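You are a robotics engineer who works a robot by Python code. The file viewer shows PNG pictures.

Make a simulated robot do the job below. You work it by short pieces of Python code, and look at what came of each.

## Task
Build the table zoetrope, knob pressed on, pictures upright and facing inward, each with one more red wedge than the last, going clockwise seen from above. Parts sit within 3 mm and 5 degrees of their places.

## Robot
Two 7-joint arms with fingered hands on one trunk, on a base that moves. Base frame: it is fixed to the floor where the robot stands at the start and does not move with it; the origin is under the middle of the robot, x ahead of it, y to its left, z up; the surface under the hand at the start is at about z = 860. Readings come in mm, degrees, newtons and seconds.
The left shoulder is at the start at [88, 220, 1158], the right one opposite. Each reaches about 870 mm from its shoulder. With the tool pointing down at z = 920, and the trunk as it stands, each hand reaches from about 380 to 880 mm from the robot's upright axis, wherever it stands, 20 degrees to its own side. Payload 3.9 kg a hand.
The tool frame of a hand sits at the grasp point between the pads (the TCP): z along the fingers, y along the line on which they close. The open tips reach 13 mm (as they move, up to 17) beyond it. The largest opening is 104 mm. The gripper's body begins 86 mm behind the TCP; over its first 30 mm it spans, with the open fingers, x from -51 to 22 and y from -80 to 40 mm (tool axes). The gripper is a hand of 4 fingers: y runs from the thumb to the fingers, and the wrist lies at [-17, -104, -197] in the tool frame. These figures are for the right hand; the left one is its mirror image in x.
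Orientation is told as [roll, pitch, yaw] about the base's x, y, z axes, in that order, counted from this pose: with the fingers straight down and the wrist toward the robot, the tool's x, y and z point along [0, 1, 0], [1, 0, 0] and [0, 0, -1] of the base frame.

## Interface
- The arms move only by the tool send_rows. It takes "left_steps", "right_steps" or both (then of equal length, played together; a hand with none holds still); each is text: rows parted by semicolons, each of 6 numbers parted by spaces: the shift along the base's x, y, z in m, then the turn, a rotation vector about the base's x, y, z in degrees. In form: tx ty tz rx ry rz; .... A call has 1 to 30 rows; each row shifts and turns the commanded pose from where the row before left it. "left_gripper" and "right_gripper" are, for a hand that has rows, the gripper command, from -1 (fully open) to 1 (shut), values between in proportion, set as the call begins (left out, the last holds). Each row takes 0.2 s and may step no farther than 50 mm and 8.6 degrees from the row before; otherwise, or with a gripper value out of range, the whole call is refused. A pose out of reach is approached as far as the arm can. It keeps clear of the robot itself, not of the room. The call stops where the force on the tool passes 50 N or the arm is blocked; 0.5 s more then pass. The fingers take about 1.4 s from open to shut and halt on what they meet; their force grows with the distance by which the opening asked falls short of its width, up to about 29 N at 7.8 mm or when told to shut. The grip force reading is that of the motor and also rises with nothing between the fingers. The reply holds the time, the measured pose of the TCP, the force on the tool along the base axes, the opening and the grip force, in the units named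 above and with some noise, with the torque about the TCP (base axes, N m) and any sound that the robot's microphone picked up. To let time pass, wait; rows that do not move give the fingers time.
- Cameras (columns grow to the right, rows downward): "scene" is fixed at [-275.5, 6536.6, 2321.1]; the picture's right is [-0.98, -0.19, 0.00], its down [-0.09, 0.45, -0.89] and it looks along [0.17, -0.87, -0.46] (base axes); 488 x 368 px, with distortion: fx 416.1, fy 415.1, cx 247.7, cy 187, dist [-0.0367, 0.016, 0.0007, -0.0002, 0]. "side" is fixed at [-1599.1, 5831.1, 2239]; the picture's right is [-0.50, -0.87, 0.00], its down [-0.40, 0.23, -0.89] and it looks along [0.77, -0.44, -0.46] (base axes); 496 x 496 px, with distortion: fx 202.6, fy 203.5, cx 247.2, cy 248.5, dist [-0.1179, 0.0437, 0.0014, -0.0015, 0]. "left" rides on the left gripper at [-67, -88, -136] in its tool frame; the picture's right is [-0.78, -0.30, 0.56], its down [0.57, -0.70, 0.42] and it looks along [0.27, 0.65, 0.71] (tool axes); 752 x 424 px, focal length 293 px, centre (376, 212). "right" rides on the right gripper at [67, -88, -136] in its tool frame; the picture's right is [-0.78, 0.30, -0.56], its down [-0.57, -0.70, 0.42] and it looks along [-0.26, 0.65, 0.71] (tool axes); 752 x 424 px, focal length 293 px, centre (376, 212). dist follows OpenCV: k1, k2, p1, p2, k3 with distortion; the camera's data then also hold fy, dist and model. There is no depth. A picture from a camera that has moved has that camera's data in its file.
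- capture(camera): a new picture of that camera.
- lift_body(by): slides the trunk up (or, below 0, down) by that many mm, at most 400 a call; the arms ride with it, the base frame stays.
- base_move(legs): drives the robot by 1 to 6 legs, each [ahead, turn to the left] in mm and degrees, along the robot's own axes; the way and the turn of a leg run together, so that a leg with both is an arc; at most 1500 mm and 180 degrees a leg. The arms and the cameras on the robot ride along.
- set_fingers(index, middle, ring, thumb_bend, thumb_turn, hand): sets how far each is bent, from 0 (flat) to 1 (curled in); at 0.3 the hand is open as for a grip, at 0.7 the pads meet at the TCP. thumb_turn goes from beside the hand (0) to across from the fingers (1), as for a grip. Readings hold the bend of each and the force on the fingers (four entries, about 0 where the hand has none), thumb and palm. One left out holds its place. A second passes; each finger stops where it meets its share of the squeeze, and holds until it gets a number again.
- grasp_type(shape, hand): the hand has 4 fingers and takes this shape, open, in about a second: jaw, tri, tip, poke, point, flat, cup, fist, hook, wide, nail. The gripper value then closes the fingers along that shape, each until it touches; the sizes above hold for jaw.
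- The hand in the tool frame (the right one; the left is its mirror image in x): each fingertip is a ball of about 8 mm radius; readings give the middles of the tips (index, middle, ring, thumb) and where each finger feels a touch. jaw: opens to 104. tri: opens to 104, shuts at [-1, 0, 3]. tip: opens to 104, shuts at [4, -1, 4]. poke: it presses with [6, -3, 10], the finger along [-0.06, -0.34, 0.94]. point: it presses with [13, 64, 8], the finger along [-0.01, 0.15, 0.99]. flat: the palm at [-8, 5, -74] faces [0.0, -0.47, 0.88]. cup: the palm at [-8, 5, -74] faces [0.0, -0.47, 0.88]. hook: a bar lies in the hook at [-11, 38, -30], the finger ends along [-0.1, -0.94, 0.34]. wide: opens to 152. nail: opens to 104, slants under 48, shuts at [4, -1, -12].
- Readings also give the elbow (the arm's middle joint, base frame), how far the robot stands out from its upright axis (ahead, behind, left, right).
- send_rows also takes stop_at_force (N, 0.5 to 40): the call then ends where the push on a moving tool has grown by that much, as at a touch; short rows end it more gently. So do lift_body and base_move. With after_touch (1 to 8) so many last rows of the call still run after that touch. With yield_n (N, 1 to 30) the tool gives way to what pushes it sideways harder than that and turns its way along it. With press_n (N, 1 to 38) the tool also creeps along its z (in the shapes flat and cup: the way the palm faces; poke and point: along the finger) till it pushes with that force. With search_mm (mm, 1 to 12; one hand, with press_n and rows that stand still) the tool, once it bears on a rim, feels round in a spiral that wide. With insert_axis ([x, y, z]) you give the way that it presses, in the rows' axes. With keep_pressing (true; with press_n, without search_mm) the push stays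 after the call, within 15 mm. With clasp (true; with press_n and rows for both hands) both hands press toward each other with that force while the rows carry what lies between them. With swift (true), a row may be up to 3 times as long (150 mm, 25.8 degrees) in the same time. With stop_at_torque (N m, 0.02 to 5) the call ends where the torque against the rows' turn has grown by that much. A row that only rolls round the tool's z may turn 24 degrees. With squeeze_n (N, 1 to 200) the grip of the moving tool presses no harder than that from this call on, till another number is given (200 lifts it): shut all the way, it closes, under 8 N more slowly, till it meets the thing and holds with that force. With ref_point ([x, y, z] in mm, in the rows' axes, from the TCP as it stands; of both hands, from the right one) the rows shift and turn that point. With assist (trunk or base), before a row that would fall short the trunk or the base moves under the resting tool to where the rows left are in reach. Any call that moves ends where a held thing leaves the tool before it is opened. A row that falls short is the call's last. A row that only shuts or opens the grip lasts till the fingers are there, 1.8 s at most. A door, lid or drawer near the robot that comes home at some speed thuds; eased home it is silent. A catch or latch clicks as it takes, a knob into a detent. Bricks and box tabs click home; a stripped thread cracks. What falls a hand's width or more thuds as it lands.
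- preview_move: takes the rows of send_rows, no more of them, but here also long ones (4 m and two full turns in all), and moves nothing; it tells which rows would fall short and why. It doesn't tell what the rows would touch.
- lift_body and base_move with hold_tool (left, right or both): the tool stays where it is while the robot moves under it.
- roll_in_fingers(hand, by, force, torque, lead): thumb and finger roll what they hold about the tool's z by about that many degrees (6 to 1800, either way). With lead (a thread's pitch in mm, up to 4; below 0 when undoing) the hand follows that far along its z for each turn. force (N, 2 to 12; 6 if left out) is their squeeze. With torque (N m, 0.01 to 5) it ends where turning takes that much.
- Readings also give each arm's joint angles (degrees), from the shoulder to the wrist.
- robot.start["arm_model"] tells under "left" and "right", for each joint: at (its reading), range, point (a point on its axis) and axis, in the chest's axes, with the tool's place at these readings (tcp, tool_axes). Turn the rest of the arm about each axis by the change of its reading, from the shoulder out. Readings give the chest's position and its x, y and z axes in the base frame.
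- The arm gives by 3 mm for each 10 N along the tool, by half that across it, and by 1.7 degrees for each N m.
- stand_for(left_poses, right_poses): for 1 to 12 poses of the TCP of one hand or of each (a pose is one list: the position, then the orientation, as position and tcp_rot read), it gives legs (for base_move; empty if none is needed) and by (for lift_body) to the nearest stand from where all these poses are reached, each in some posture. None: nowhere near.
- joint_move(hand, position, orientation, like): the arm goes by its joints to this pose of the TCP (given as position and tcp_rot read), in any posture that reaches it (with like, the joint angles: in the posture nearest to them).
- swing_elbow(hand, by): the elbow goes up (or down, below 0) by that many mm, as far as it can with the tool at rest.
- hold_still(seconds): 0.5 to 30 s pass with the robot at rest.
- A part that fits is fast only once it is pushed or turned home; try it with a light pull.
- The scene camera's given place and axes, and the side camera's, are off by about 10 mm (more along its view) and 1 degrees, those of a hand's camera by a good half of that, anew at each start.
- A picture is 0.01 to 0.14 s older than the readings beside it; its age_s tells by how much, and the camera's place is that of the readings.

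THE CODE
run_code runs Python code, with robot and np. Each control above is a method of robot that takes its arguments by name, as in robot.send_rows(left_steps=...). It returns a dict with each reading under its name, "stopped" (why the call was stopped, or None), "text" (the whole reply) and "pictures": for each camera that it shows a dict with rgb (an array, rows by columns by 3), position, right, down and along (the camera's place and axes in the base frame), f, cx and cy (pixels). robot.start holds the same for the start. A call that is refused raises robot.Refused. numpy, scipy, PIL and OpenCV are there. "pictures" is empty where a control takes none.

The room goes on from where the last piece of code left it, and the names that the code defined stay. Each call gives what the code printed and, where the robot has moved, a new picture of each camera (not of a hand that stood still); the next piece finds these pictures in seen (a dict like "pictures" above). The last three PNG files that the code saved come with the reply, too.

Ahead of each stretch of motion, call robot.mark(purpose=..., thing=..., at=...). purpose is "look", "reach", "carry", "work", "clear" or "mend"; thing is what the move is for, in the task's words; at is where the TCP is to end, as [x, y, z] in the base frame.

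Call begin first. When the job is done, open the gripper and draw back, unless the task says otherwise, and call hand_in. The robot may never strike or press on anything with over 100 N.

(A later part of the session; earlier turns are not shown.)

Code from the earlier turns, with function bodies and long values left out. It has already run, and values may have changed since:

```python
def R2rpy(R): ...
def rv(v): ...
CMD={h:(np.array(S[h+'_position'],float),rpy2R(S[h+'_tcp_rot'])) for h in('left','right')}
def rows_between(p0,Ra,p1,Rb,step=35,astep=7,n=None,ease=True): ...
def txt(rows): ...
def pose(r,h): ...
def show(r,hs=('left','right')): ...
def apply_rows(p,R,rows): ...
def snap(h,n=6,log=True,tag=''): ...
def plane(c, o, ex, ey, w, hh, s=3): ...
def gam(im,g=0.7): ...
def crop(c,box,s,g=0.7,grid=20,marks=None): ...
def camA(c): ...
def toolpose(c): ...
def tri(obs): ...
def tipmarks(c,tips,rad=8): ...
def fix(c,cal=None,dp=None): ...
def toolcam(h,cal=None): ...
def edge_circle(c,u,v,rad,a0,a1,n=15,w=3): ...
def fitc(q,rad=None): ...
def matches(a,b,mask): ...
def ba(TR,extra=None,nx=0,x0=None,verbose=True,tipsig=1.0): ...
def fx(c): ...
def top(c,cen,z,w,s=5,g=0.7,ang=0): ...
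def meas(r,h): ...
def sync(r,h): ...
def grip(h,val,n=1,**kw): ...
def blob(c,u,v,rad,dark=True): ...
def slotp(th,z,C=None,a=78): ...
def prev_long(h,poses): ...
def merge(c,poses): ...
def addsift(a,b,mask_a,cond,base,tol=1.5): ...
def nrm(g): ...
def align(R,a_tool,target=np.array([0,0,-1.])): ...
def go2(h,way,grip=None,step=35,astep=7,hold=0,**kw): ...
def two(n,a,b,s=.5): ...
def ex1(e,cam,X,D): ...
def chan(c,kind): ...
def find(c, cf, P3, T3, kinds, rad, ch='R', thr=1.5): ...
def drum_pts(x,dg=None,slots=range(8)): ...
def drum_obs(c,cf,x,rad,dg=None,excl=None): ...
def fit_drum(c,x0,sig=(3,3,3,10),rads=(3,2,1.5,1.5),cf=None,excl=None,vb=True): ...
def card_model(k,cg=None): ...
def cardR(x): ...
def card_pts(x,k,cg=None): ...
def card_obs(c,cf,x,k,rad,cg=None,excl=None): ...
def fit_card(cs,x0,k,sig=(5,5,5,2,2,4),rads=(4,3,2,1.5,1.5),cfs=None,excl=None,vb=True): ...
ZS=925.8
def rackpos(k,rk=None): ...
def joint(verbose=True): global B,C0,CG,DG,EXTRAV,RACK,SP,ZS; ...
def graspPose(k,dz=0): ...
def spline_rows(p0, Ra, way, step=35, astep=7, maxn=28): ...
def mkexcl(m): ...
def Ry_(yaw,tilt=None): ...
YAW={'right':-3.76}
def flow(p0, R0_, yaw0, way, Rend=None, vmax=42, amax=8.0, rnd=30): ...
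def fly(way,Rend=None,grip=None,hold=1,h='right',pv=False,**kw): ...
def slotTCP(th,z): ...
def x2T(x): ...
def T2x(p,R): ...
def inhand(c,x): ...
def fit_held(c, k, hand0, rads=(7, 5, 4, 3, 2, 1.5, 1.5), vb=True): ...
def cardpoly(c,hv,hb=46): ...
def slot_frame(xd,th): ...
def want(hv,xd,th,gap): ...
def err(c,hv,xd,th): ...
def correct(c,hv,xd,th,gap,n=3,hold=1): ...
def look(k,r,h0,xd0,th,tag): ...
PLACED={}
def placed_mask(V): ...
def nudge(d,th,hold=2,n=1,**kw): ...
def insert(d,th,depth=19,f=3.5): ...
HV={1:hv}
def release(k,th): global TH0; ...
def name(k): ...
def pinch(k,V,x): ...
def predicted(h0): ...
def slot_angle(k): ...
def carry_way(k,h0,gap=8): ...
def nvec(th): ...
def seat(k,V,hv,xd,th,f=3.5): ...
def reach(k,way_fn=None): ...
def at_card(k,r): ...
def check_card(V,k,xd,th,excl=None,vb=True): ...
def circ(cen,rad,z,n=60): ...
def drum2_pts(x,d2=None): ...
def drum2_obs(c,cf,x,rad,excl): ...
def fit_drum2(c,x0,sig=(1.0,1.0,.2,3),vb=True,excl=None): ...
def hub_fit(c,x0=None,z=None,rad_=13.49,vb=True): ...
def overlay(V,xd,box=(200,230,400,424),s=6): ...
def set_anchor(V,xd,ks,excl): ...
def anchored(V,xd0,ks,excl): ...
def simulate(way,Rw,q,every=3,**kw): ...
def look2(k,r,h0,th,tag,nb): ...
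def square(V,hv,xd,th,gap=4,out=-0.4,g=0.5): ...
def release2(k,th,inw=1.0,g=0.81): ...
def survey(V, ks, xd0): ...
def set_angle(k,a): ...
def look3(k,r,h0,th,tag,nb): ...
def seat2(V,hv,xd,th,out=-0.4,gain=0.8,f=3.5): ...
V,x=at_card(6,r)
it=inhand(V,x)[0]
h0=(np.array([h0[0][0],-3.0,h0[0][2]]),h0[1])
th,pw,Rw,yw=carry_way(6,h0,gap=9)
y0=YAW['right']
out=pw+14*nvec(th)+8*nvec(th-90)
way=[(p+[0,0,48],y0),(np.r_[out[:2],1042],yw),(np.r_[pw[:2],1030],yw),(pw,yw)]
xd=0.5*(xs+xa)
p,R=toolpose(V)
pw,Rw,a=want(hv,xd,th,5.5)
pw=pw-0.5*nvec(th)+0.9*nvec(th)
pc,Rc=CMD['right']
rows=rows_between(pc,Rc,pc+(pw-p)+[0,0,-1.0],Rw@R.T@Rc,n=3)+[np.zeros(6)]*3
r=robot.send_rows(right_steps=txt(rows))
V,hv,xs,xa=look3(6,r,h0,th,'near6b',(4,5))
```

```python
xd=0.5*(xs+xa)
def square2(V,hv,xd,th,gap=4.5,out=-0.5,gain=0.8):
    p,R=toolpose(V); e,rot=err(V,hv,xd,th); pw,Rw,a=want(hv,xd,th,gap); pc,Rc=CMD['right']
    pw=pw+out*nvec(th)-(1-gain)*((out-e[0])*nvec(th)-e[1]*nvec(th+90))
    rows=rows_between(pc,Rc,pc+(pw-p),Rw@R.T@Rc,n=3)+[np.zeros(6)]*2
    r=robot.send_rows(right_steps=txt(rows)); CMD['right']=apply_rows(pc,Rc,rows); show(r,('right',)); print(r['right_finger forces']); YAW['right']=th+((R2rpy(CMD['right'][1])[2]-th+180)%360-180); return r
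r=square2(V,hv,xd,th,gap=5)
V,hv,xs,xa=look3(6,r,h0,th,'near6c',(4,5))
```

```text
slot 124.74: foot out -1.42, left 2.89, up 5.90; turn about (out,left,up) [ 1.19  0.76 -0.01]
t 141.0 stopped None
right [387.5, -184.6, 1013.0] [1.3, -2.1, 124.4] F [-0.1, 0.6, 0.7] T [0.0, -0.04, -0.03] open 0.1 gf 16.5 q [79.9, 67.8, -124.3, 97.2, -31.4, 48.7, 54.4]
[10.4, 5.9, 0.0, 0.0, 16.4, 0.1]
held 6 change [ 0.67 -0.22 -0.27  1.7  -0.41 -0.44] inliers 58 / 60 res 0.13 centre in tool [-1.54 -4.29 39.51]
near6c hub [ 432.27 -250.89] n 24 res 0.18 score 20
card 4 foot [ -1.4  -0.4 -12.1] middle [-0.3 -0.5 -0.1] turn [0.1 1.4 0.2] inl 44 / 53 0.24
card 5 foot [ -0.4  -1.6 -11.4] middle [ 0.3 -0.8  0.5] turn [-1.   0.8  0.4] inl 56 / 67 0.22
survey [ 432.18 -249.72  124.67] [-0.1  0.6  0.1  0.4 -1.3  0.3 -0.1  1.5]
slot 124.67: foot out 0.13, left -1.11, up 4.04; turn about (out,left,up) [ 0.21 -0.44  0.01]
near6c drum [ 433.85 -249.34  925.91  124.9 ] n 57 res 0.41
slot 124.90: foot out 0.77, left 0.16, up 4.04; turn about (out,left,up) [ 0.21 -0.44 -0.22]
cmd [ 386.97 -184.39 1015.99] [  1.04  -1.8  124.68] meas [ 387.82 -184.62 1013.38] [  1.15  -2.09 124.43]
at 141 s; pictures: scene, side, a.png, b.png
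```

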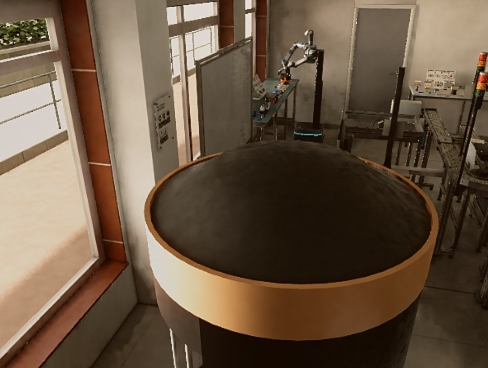

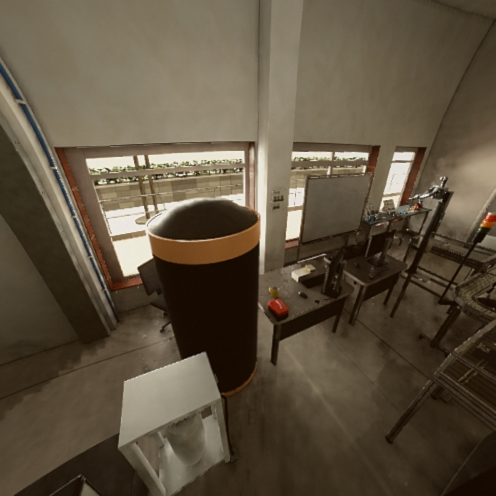

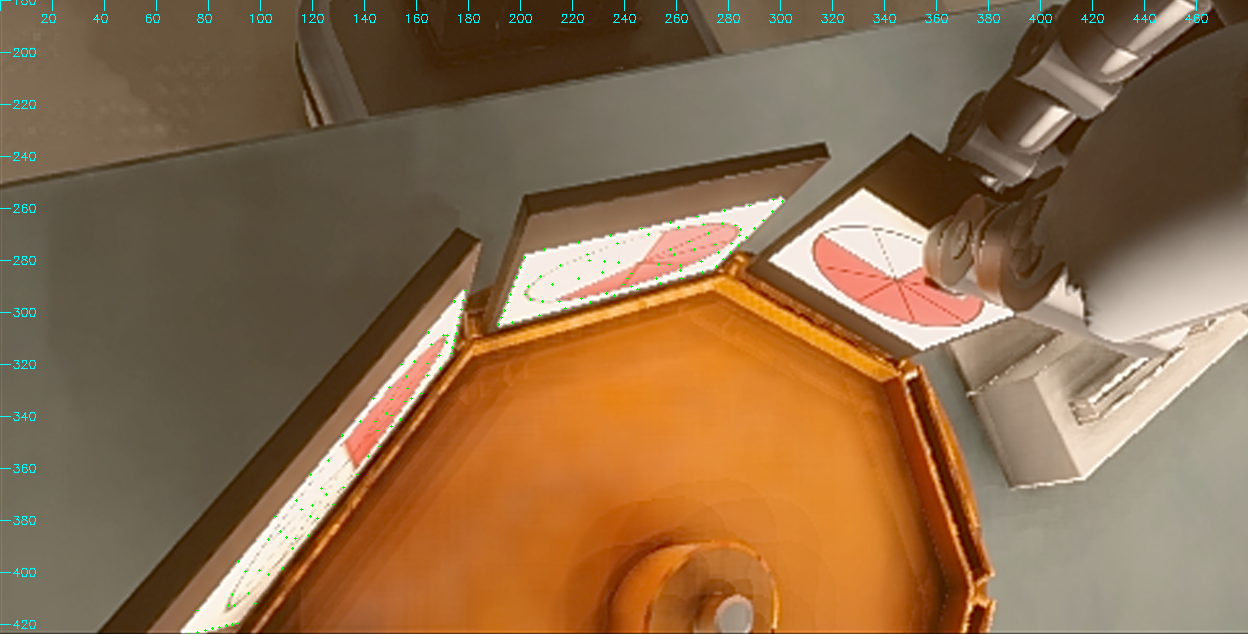

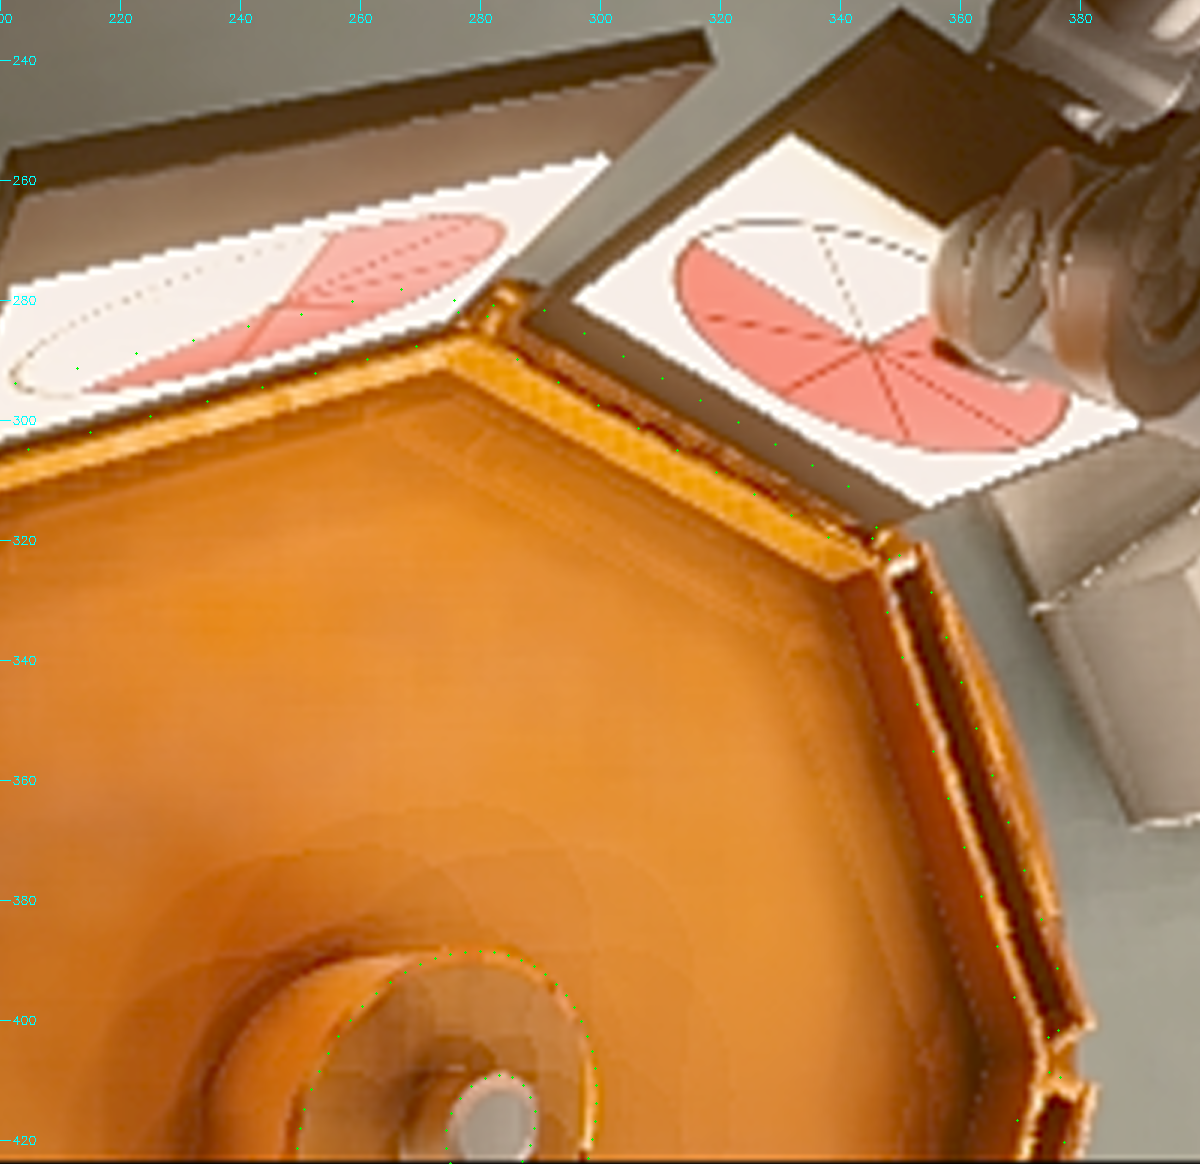

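```python
HV[6]=hv
zoff=CMD['right'][0][2]-toolpose(V)[0][2]
r=insert([-0.7,0.3],th,depth=23)
V,hv,xs,xa=look3(6,r,h0,th,'in6',(5,))
```

```text
t 144.0 stopped stopped in row 12 (right hand): the force on the tool changed by as much as was asked; the commanded pose now lies on the row's line, as far along as the tool got
right [386.7, -185.9, 997.2] [1.2, -2.1, 124.3] F [-0.4, -0.1, 1.6] T [-0.01, 0.03, 0.02] open 0.1 gf 15.9 q [77.6, 66.2, -123.9, 95.2, -30.9, 48.0, 53.0]
[11.4, 6.1, 0.1, 0.1, 17.4, 0.1] []
held 6 change [ 0.81 -0.38 -0.39  0.97 -1.74  0.43] inliers 58 / 60 res 0.13 centre in tool [-2.21 -4.01 39.39]
in6 hub [ 432.13 -250.08] n 26 res 0.3 score 19
card 5 foot [ -0.9  -1.9 -11.5] middle [ 0.3 -1.9  0.5] turn [-0.   1.4 -0.5] inl 63 / 73 0.17
survey [ 432.26 -249.66  123.59] [-0.  -0.4  0.6  0.2  0.5]
slot 123.59: foot out -0.38, left -0.56, up -11.50; turn about (out,left,up) [-0.99 -1.15  0.12]
in6 drum [ 433.79 -249.4   925.7   124.02] n 47 res 0.28
slot 124.02: foot out 0.26, left 0.26, up -11.50; turn about (out,left,up) [-1.   -1.14 -0.32]
cmd [ 387.12 -185.14  997.2 ] [  1.04  -1.8  124.68] meas [ 388.11 -186.01  997.7 ] [  1.26  -2.06 124.35]
at 144 s; pictures: scene, right, side, a.png, b.png
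```

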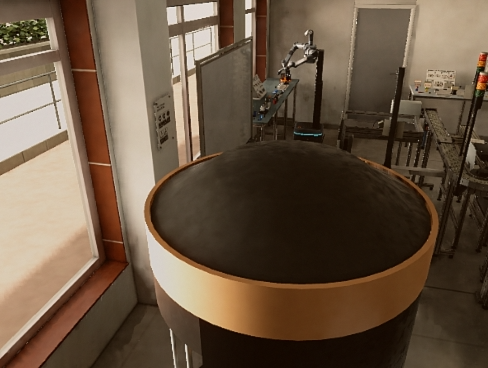

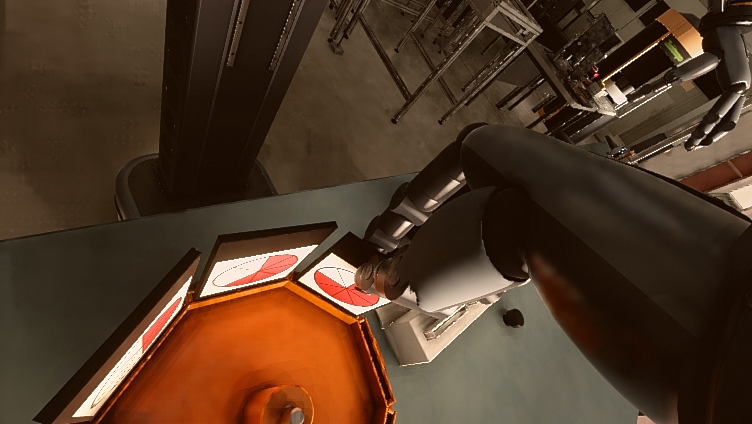

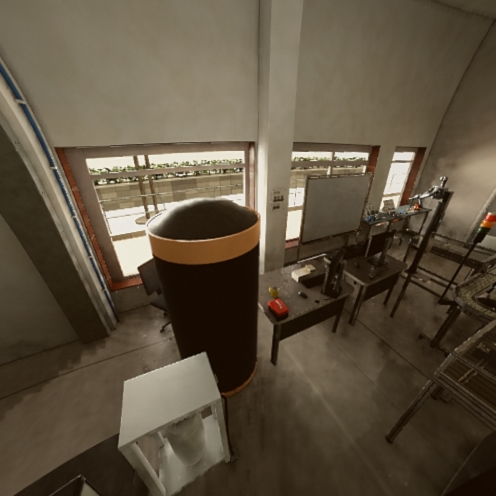

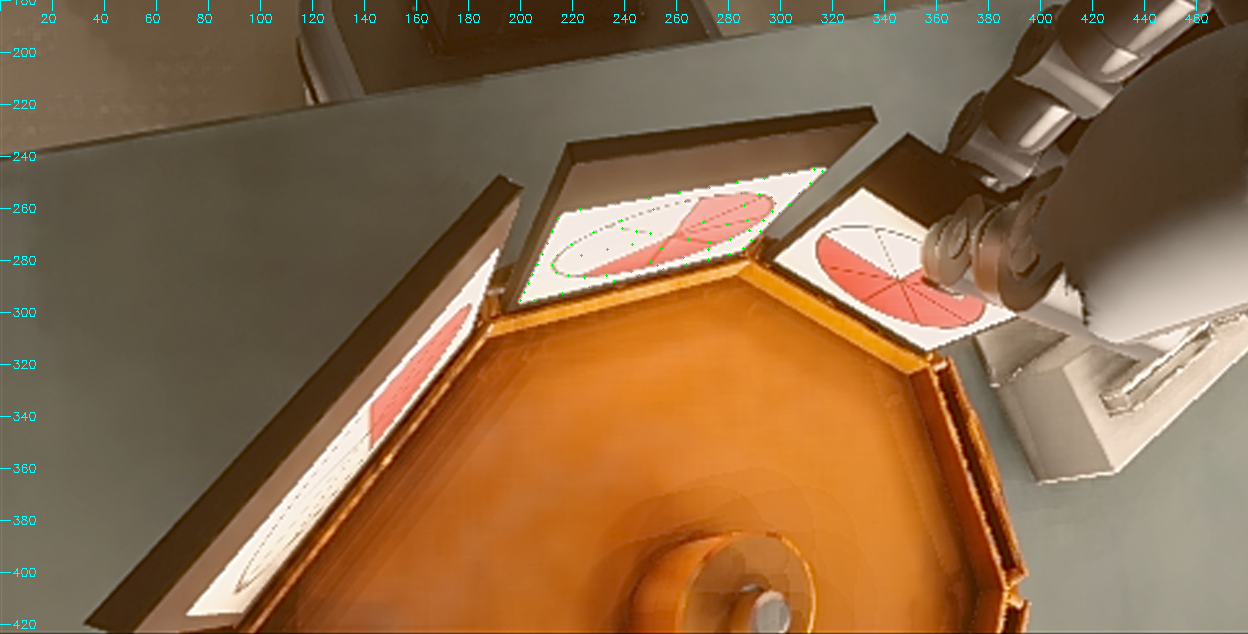

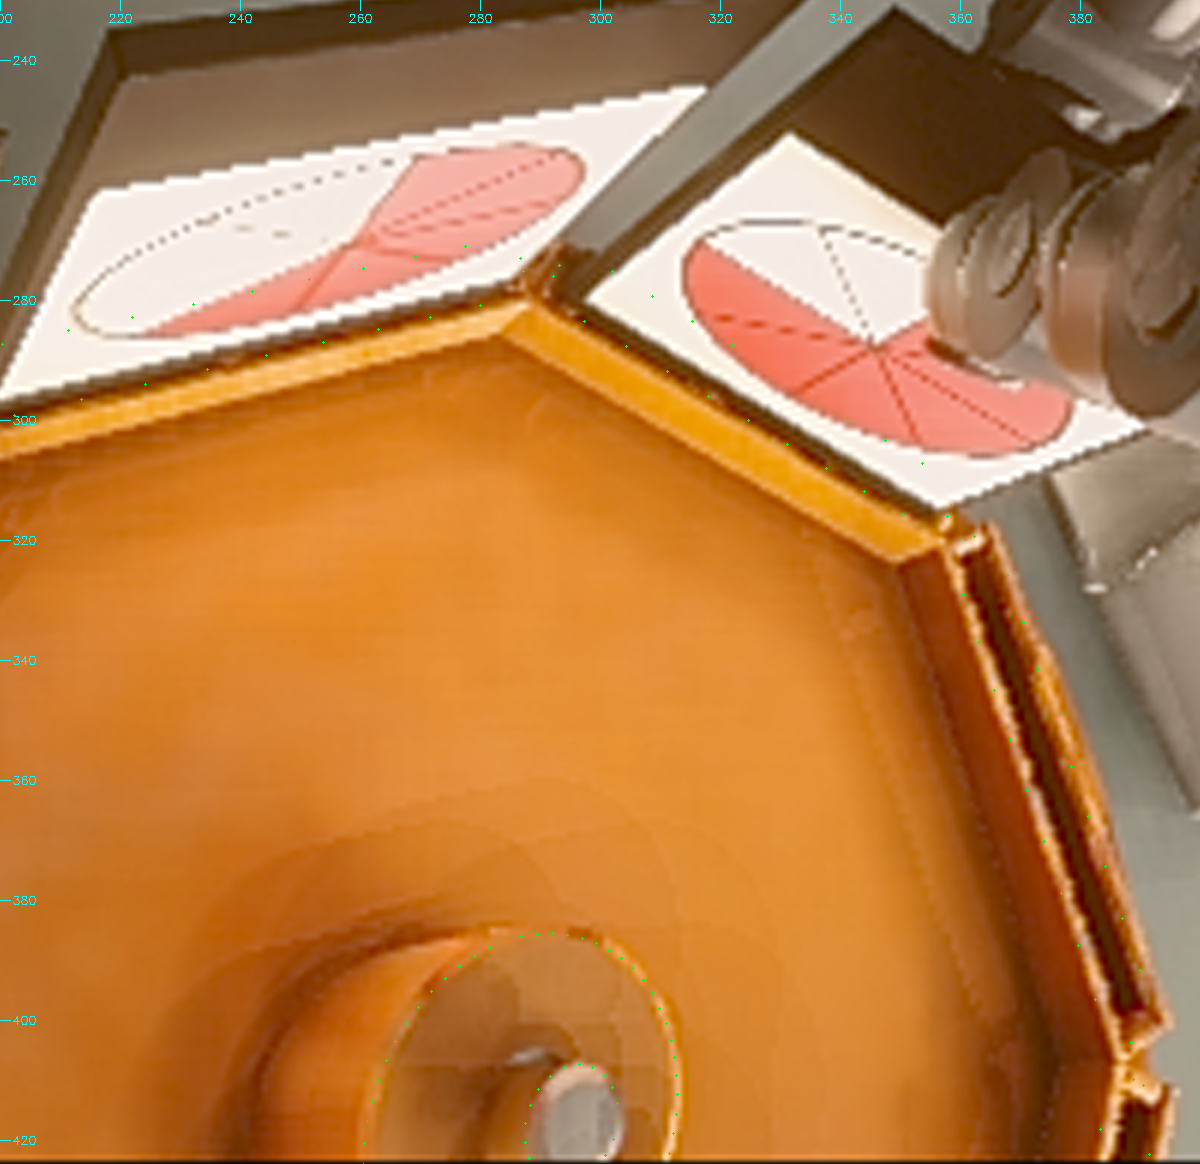

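```python
r,V=release2(6,123.9,inw=-0.3)
y=hub_fit(V); xd=survey(V,(5,6),np.r_[y,ZS,123.9]); set_angle(6,xd[3]); print(PLACED); Vr6=V
assert max(r['right_finger forces'])<0.5
way=reach(7); fly(way,pv=True,amax=8.5)
```

```text
t 145.9 stopped None
right [386.7, -185.8, 996.8] [1.3, -2.0, 124.4] F [0.1, 0.8, 0.0] T [0.0, 0.0, -0.02] open 9.8 gf 0.1 q [77.6, 66.2, -123.9, 95.1, -30.9, 48.0, 52.9]
[[8.4, 12.3, 4.8], [-10.6, 13.6, 4.4], [-30.1, -6.9, -54.3], [0.2, -14.6, 3.0]] [0.0, 0.0, 0.1, 0.0, 0.0, 0.0]
rel6 hub [ 432.69 -250.71] n 25 res 0.23 score 19
card 5 foot [ -0.2  -1.5 -10.7] middle [ 0.2 -1.   1.3] turn [-0.6  0.5  0.1] inl 67 / 74 0.17
card 6 foot [  0.8  -1.2 -10.3] middle [ 0.8 -0.5  1.7] turn [-0.8 -0.  -0.2] inl 43 / 51 0.2
survey [ 432.43 -249.12  123.74] [ 0.1  0.4  0.4  0.4 -0.6 -0.1 -0.3  2. ]
{1: np.float64(-11.260059292102369), 2: np.float64(-56.26005929210237), 3: np.float64(-101.26005929210237), 4: np.float64(213.73994070789763), 5: np.float64(168.73994070789763), 6: np.float64(123.73994070789763)}
23 rows: every row is in reach
at 146 s; pictures: scene, right, side, a.png
```

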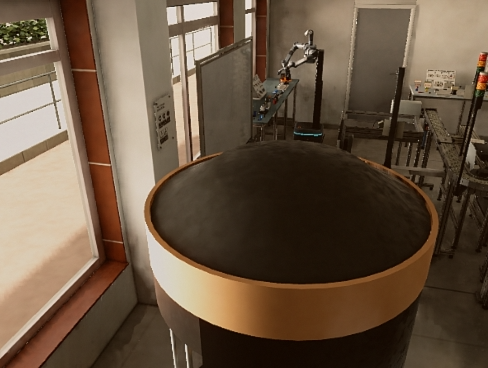

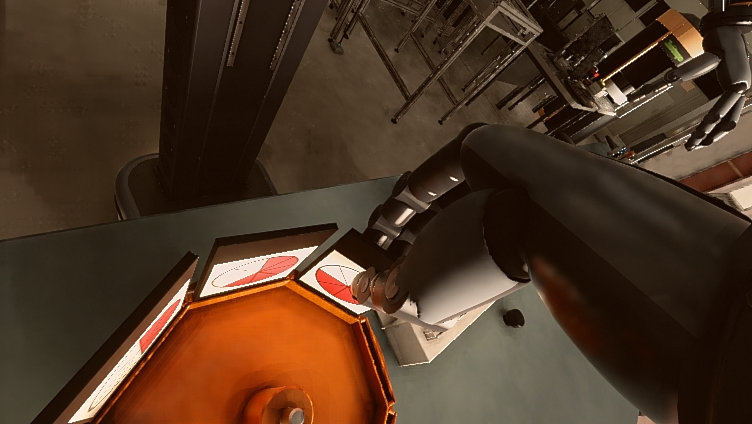

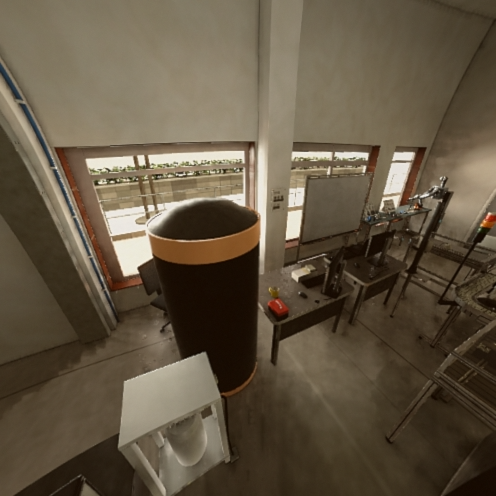

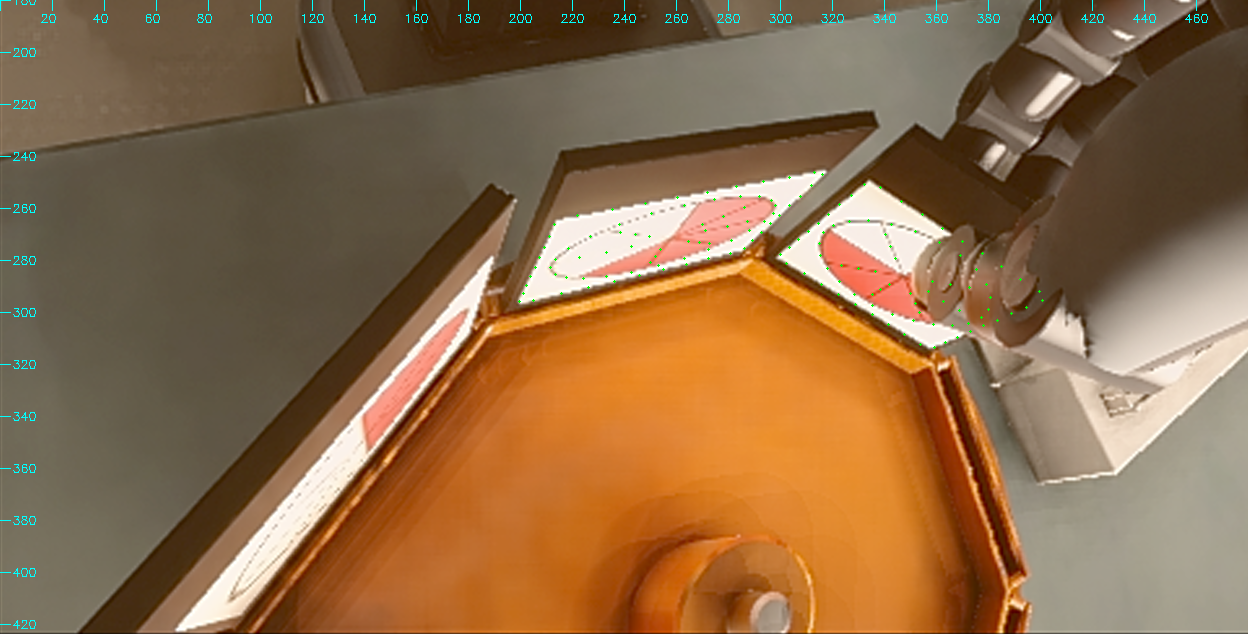

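```python
r=fly(way,grip=0.42,hold=2,amax=8.5)
V,x=at_card(7,r); Vat7=V
it=inhand(V,x)[0]; assert abs(it[0]+1)<4 and abs(it[1]+2.75)<4 and abs(it[2]-41.5)<4
r,h0=pinch(7,V,x); h0=(np.array([h0[0][0],-3.0,h0[0][2]]),h0[1])
assert r['right_finger forces'][0]>2 and r['right_finger forces'][1]>2
YPRED=np.array([0.4,-.5,-.4,2.4,-0.8,1.2])
th,pw,Rw,yw=carry_way(7,h0,gap=11); p=CMD['right'][0]; y0=YAW['right']; print(th,pw,yw)
out=pw+16*nvec(th)+8*nvec(th-90)
way=[(p+[0,0,60],y0),(p+[8,-30,90],y0+12),(np.r_[out[:2],1042],yw),(np.r_[pw[:2],1032],yw),(pw,yw)]
fly(way,Rend=Rw,pv=True,amax=8,rnd=16)
robot.mark(purpose='carry',thing=name(7),at=[float(v) for v in (pw-[0,0,23]).round()])
r=fly(way,Rend=Rw,amax=8,rnd=16,hold=4)
V,hv,xs,xa=look3(7,r,h0,th,'near7',(5,6))
```

```text
t 150.8 stopped None
right [389.5, 14.2, 952.0] [0.2, -0.2, -4.0] F [0.1, 0.6, -0.2] T [-0.02, 0.0, 0.02] open 29.2 gf 0.0 q [67.6, 29.5, -117.8, 114.8, 14.9, -79.9, 133.3]
cmd [389.5  15.2 952.9] [ 0.   0.  -3.8] [0.0, 0.0, 0.1, 0.0, 0.1, 0.0]
card 7 [386.09  15.41 911.37  -0.28  -0.32  -3.99] sd [0.16 0.13 0.3  0.34 0.17 0.36] n [48] res 0.12
expected [386.68  14.37 911.36  -0.04  -0.04  -3.86] in tool [ 0.13 -3.48 40.68]
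shift [-0.6  1.   0. ]
t 152.9 stopped None
right [389.3, 14.5, 952.1] [0.1, -0.2, -3.9] F [-0.1, -0.7, 0.0] T [-0.02, -0.03, 0.05] open 0.0 gf 16.2 q [67.6, 29.4, -117.7, 114.7, 15.0, -79.9, 133.2]
[6.7, 8.7, 0.0, 0.0, 15.2, 0.0] [[7.2, 2.6, 3.6], [-11.3, 3.5, 4.4], None, [0.1, -1.6, 2.7]]
in tool [-0.19 -3.3  40.76]
78.73994070789763 [ 447.3696727  -170.82321847 1021.10188897] 80.0482090824099
17 rows: every row is in reach
t 157.0 stopped None
right [446.1, -172.7, 1021.4] [1.1, -2.3, 79.6] F [0.1, 0.7, 0.8] T [-0.02, 0.03, -0.01] open 0.0 gf 16.1 q [75.6, 74.8, -121.0, 104.4, -17.3, 21.6, 74.2]
cmd [ 447.4 -170.8 1021.1] [ 1.1 -2.3 80. ] [7.8, 7.5, 0.0, 0.0, 15.3, 0.1]
held 7 change [-0.32  0.21 -0.14  1.88  0.61  2.78] inliers 61 / 62 res 0.12 centre in tool [ 0.03 -3.96 40.51]
near7 hub [ 431.19 -250.41] n 27 res 0.14 score 24
card 5 foot [ -0.5   0.3 -10.4] middle [0.2 0.6 1.5] turn [-0.3  0.8  0.4] inl 40 / 61 0.3
card 6 foot [ -0.2   0.1 -10.2] middle [-0.   0.5  1.8] turn [-0.5  0.3  0.2] inl 60 / 68 0.19
survey [ 430.96 -250.     79.06] [ 0.1  0.5  0.2  0.3 -0.5 -0.1 -0.3  0.5]
slot 79.06: foot out 0.28, left 1.11, up 10.95; turn about (out,left,up) [ 1.31 -0.42 -2.29]
near7 drum [ 432.43 -250.32  925.89   78.99] n 53 res 0.42
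slot 78.99: foot out 0.32, left 2.72, up 10.95; turn about (out,left,up) [ 1.31 -0.42 -2.22]
cmd [ 447.37 -170.82 1021.1 ] [ 1.14 -2.28 80.05] meas [ 446.36 -173.04 1021.25] [ 1.01 -2.2  79.65]
at 157 s; pictures: scene, right, side, a.png, b.png
```

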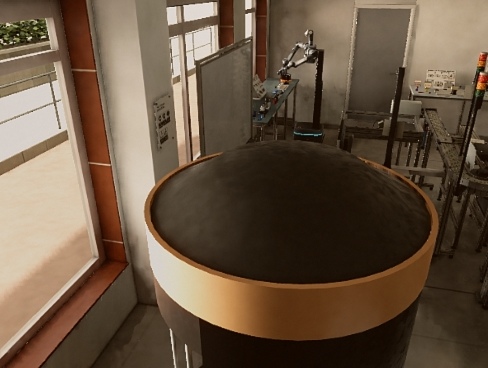

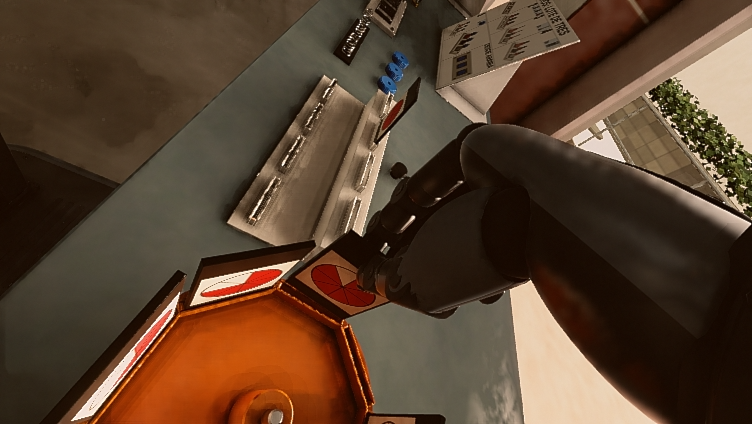

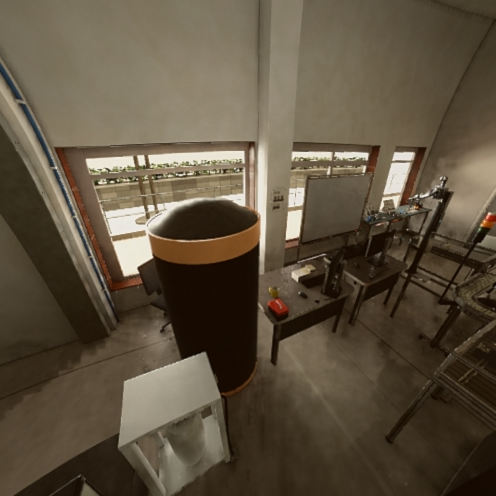

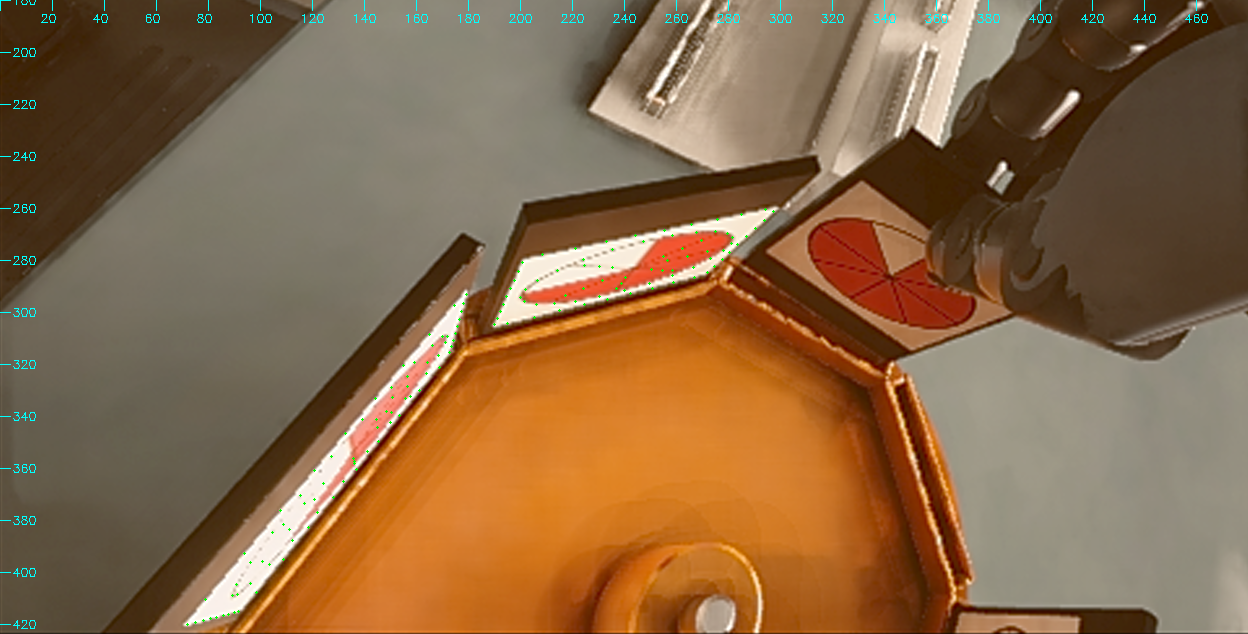

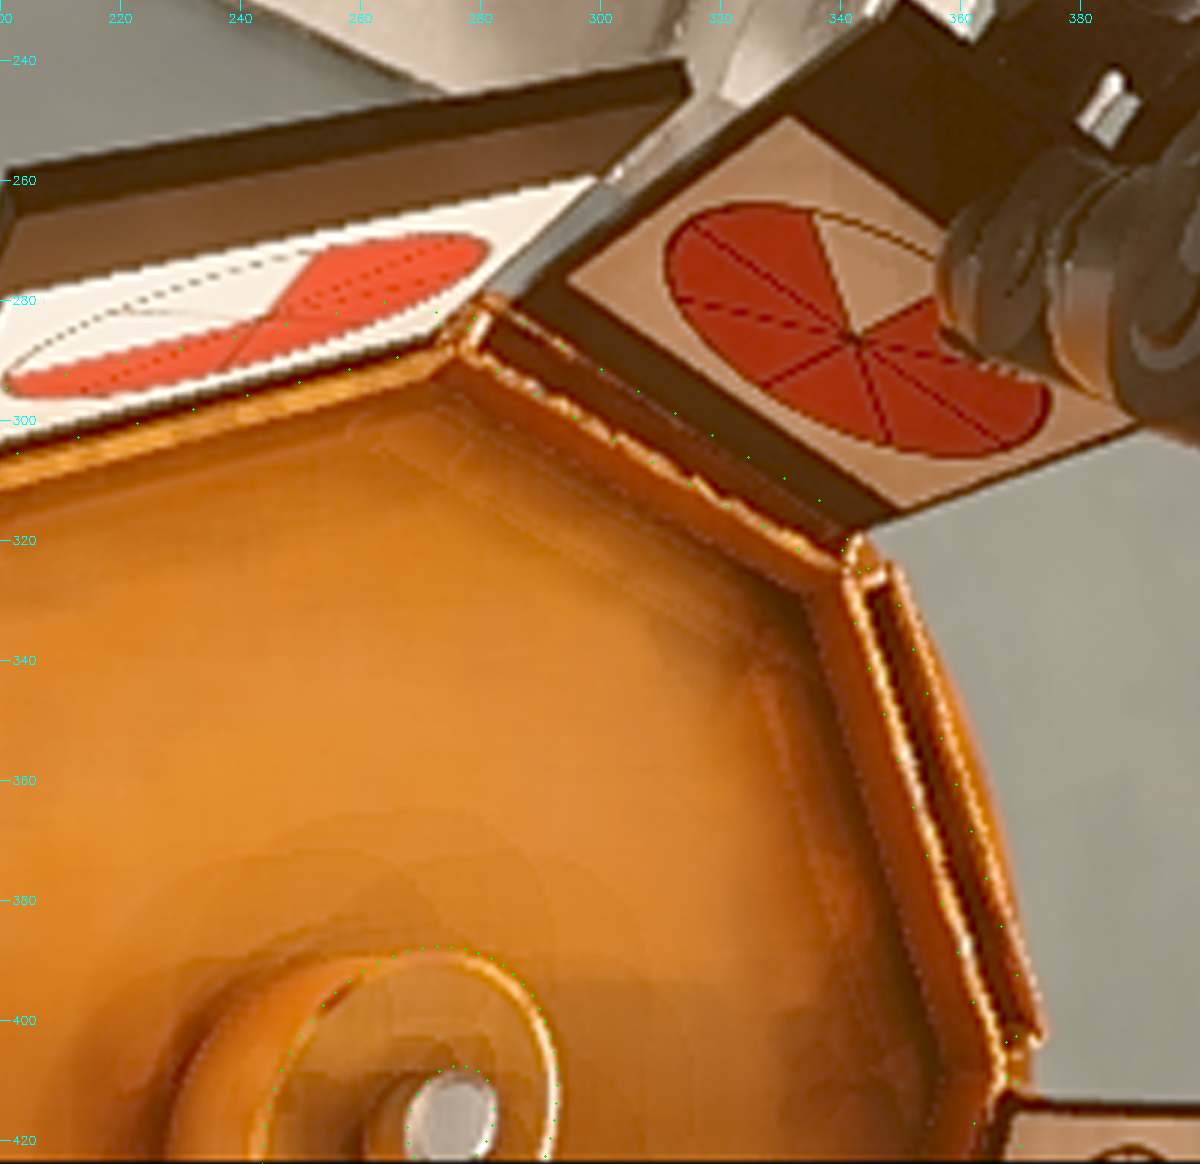

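```python
r=square2(V,hv,0.5*(xs+xa),th,gap=6,gain=0.75)
V,hv,xs,xa=look3(7,r,h0,th,'near7b',(5,6))
```

```text
slot 79.03: foot out 0.30, left 1.91, up 10.95; turn about (out,left,up) [ 1.31 -0.42 -2.25]
t 158.1 stopped None
right [446.2, -173.3, 1017.6] [0.0, -2.1, 81.8] F [0.6, -0.6, -0.2] T [0.01, -0.01, -0.02] open 0.0 gf 16.3 q [75.0, 74.4, -120.6, 103.9, -18.1, 22.1, 72.3]
[7.9, 7.5, 0.0, 0.0, 15.4, 0.1]
held 7 change [-0.32  0.22 -0.12  1.88  0.61  2.79] inliers 61 / 62 res 0.12 centre in tool [ 0.02 -3.95 40.54]
near7b hub [ 431.74 -250.49] n 28 res 0.2 score 24
card 5 foot [ -0.3   0.3 -10.1] middle [0.2 0.6 1.9] turn [-0.4  0.6  0.4] inl 43 / 61 0.28
card 6 foot [-0.1  0.2 -9.7] middle [-0.   0.7  2.3] turn [-0.6  0.1  0.3] inl 68 / 72 0.17
survey [ 431.37 -250.     79.07] [ 0.2  0.4  0.2  0.3 -0.5 -0.  -0.5  0.6]
slot 79.07: foot out -0.26, left 0.46, up 7.22; turn about (out,left,up) [ 0.34 -0.31  0.  ]
near7b drum [ 432.84 -250.16  925.8    78.85] n 57 res 0.45
slot 78.85: foot out -0.38, left 2.24, up 7.22; turn about (out,left,up) [ 0.34 -0.31  0.23]
cmd [ 446.87 -170.68 1016.16] [-0.15 -1.81 82.35] meas [ 445.91 -173.25 1017.56] [ 0.05 -2.08 82.  ]
at 158 s; pictures: scene, right, side, a.png, b.png
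```

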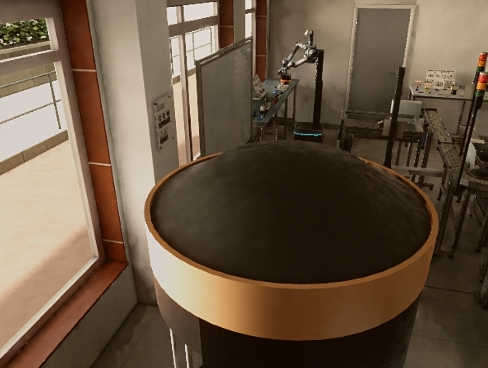

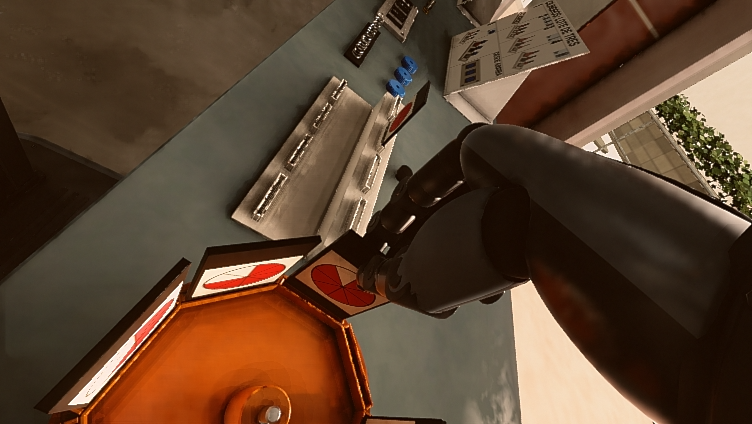

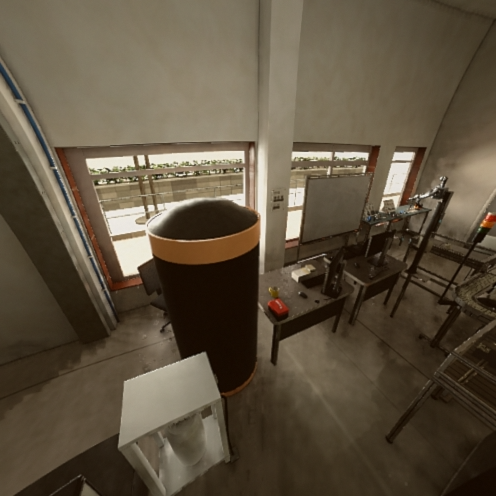

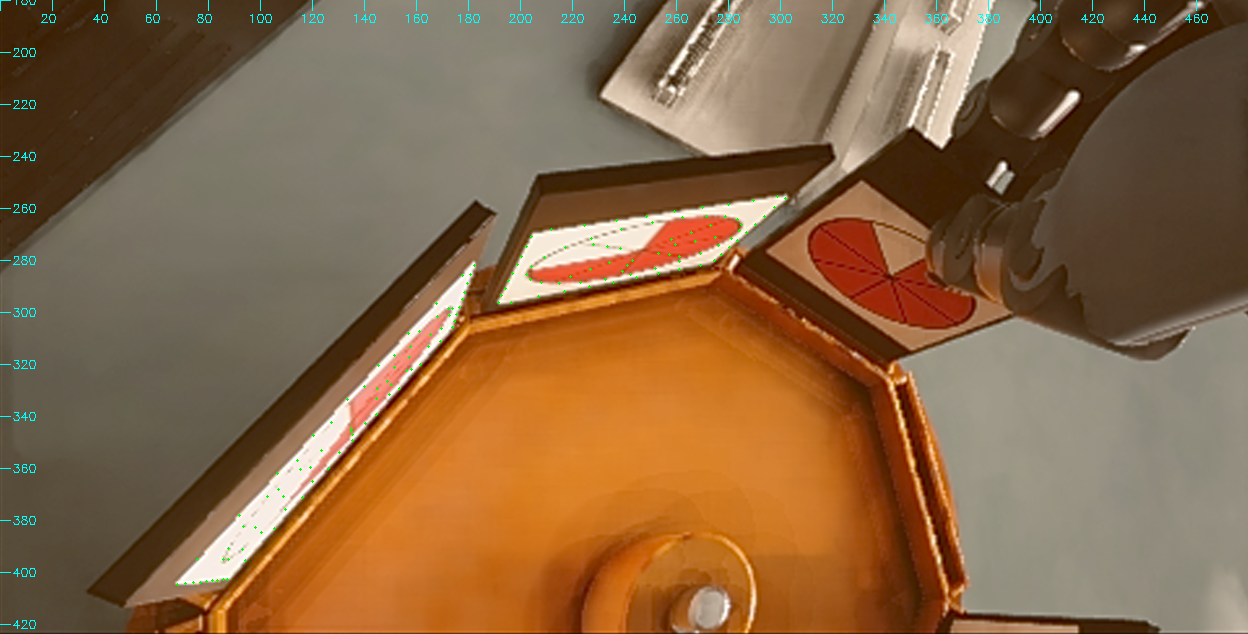

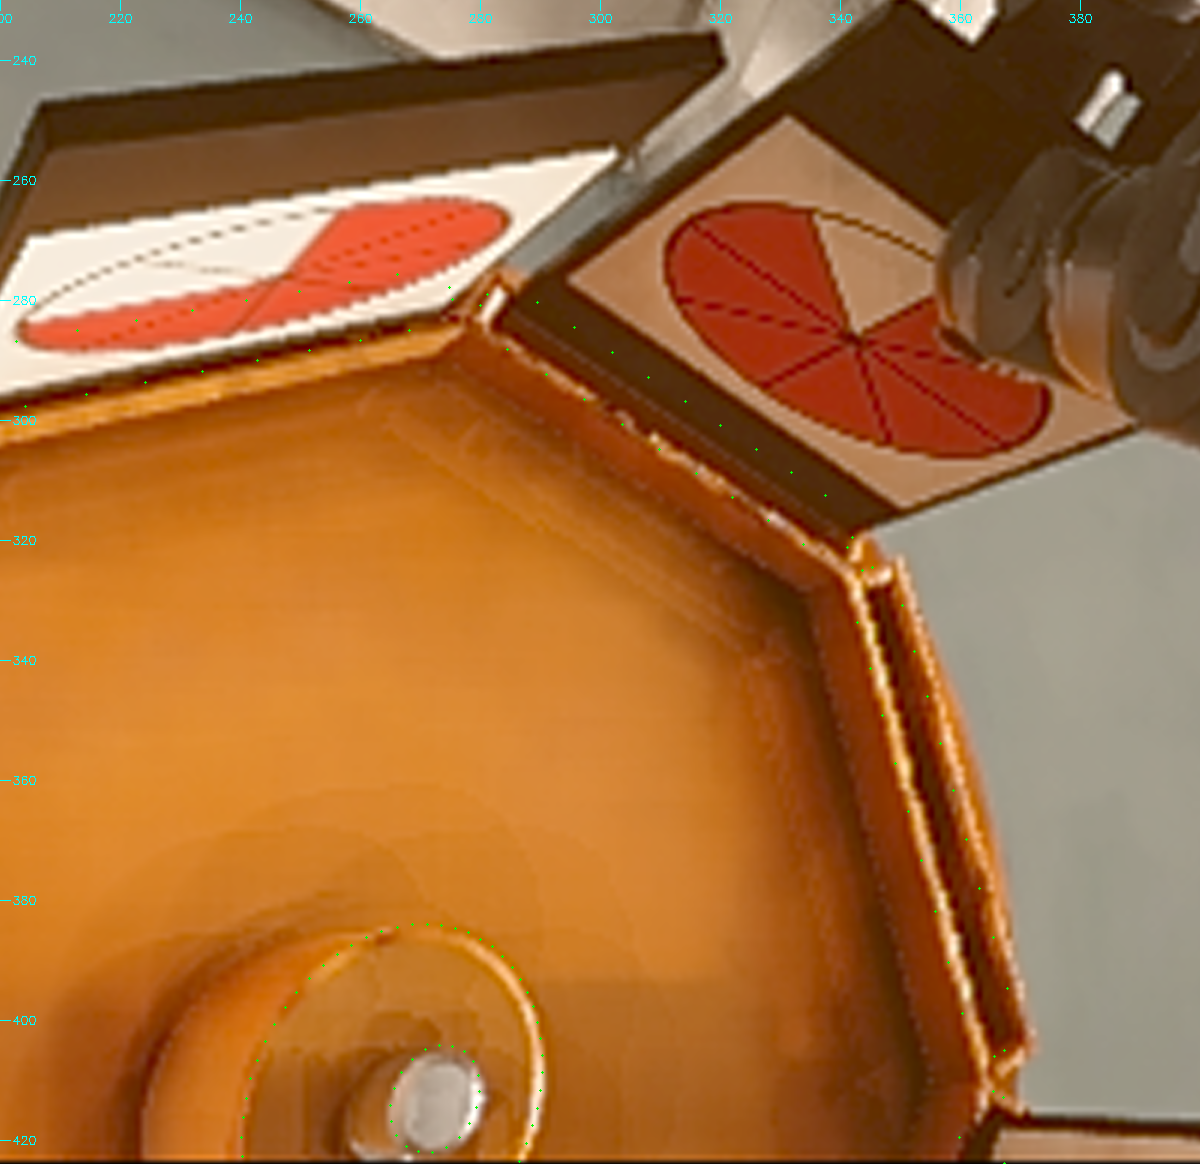

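```python
HV[7]=hv
r=insert([-0.7,-0.9],th,depth=23)
V,hv,xs,xa=look3(7,r,h0,th,'in7',(6,))
```

```text
t 160.2 stopped stopped in row 8 (right hand): the force on the tool changed by as much as was asked; the commanded pose now lies on the row's line, as far along as the tool got
right [446.7, -174.0, 1008.4] [-0.2, -2.1, 81.9] F [0.2, 0.1, 1.2] T [-0.04, -0.04, 0.01] open 0.0 gf 15.9 q [73.3, 73.6, -119.7, 102.9, -17.5, 21.7, 71.1]
[8.8, 6.9, 0.0, 0.1, 15.8, 0.0] []
held 7 change [-0.06 -0.12 -0.2   2.36 -5.49  7.72] inliers 62 / 62 res 0.11 centre in tool [-3.4  -4.75 40.35]
in7 hub [ 432.34 -251.06] n 26 res 0.11 score 24
card 6 foot [  0.8  -5.  -12. ] middle [-1.9 -3.4 -0.1] turn [-1.8 -3.3 -3.1] inl 24 / 53 0.5
survey [ 432.   -249.35   75.59] [ 0.4 -0.1  0.1 -0.4  2.1]
slot 75.59: foot out -2.95, left -4.66, up -1.73; turn about (out,left,up) [-5.92 -0.24 -1.66]
in7 drum [ 430.77 -249.37  925.64   76.48] n 25 res 0.47
slot 76.48: foot out -2.72, left -7.00, up -1.73; turn about (out,left,up) [-5.92 -0.19 -2.54]
cmd [ 447.62 -171.54 1008.4 ] [-0.15 -1.81 82.35] meas [ 447.19 -174.88 1008.21] [-0.21 -2.14 81.9 ]
at 160 s; pictures: scene, right, side, a.png, b.png
```

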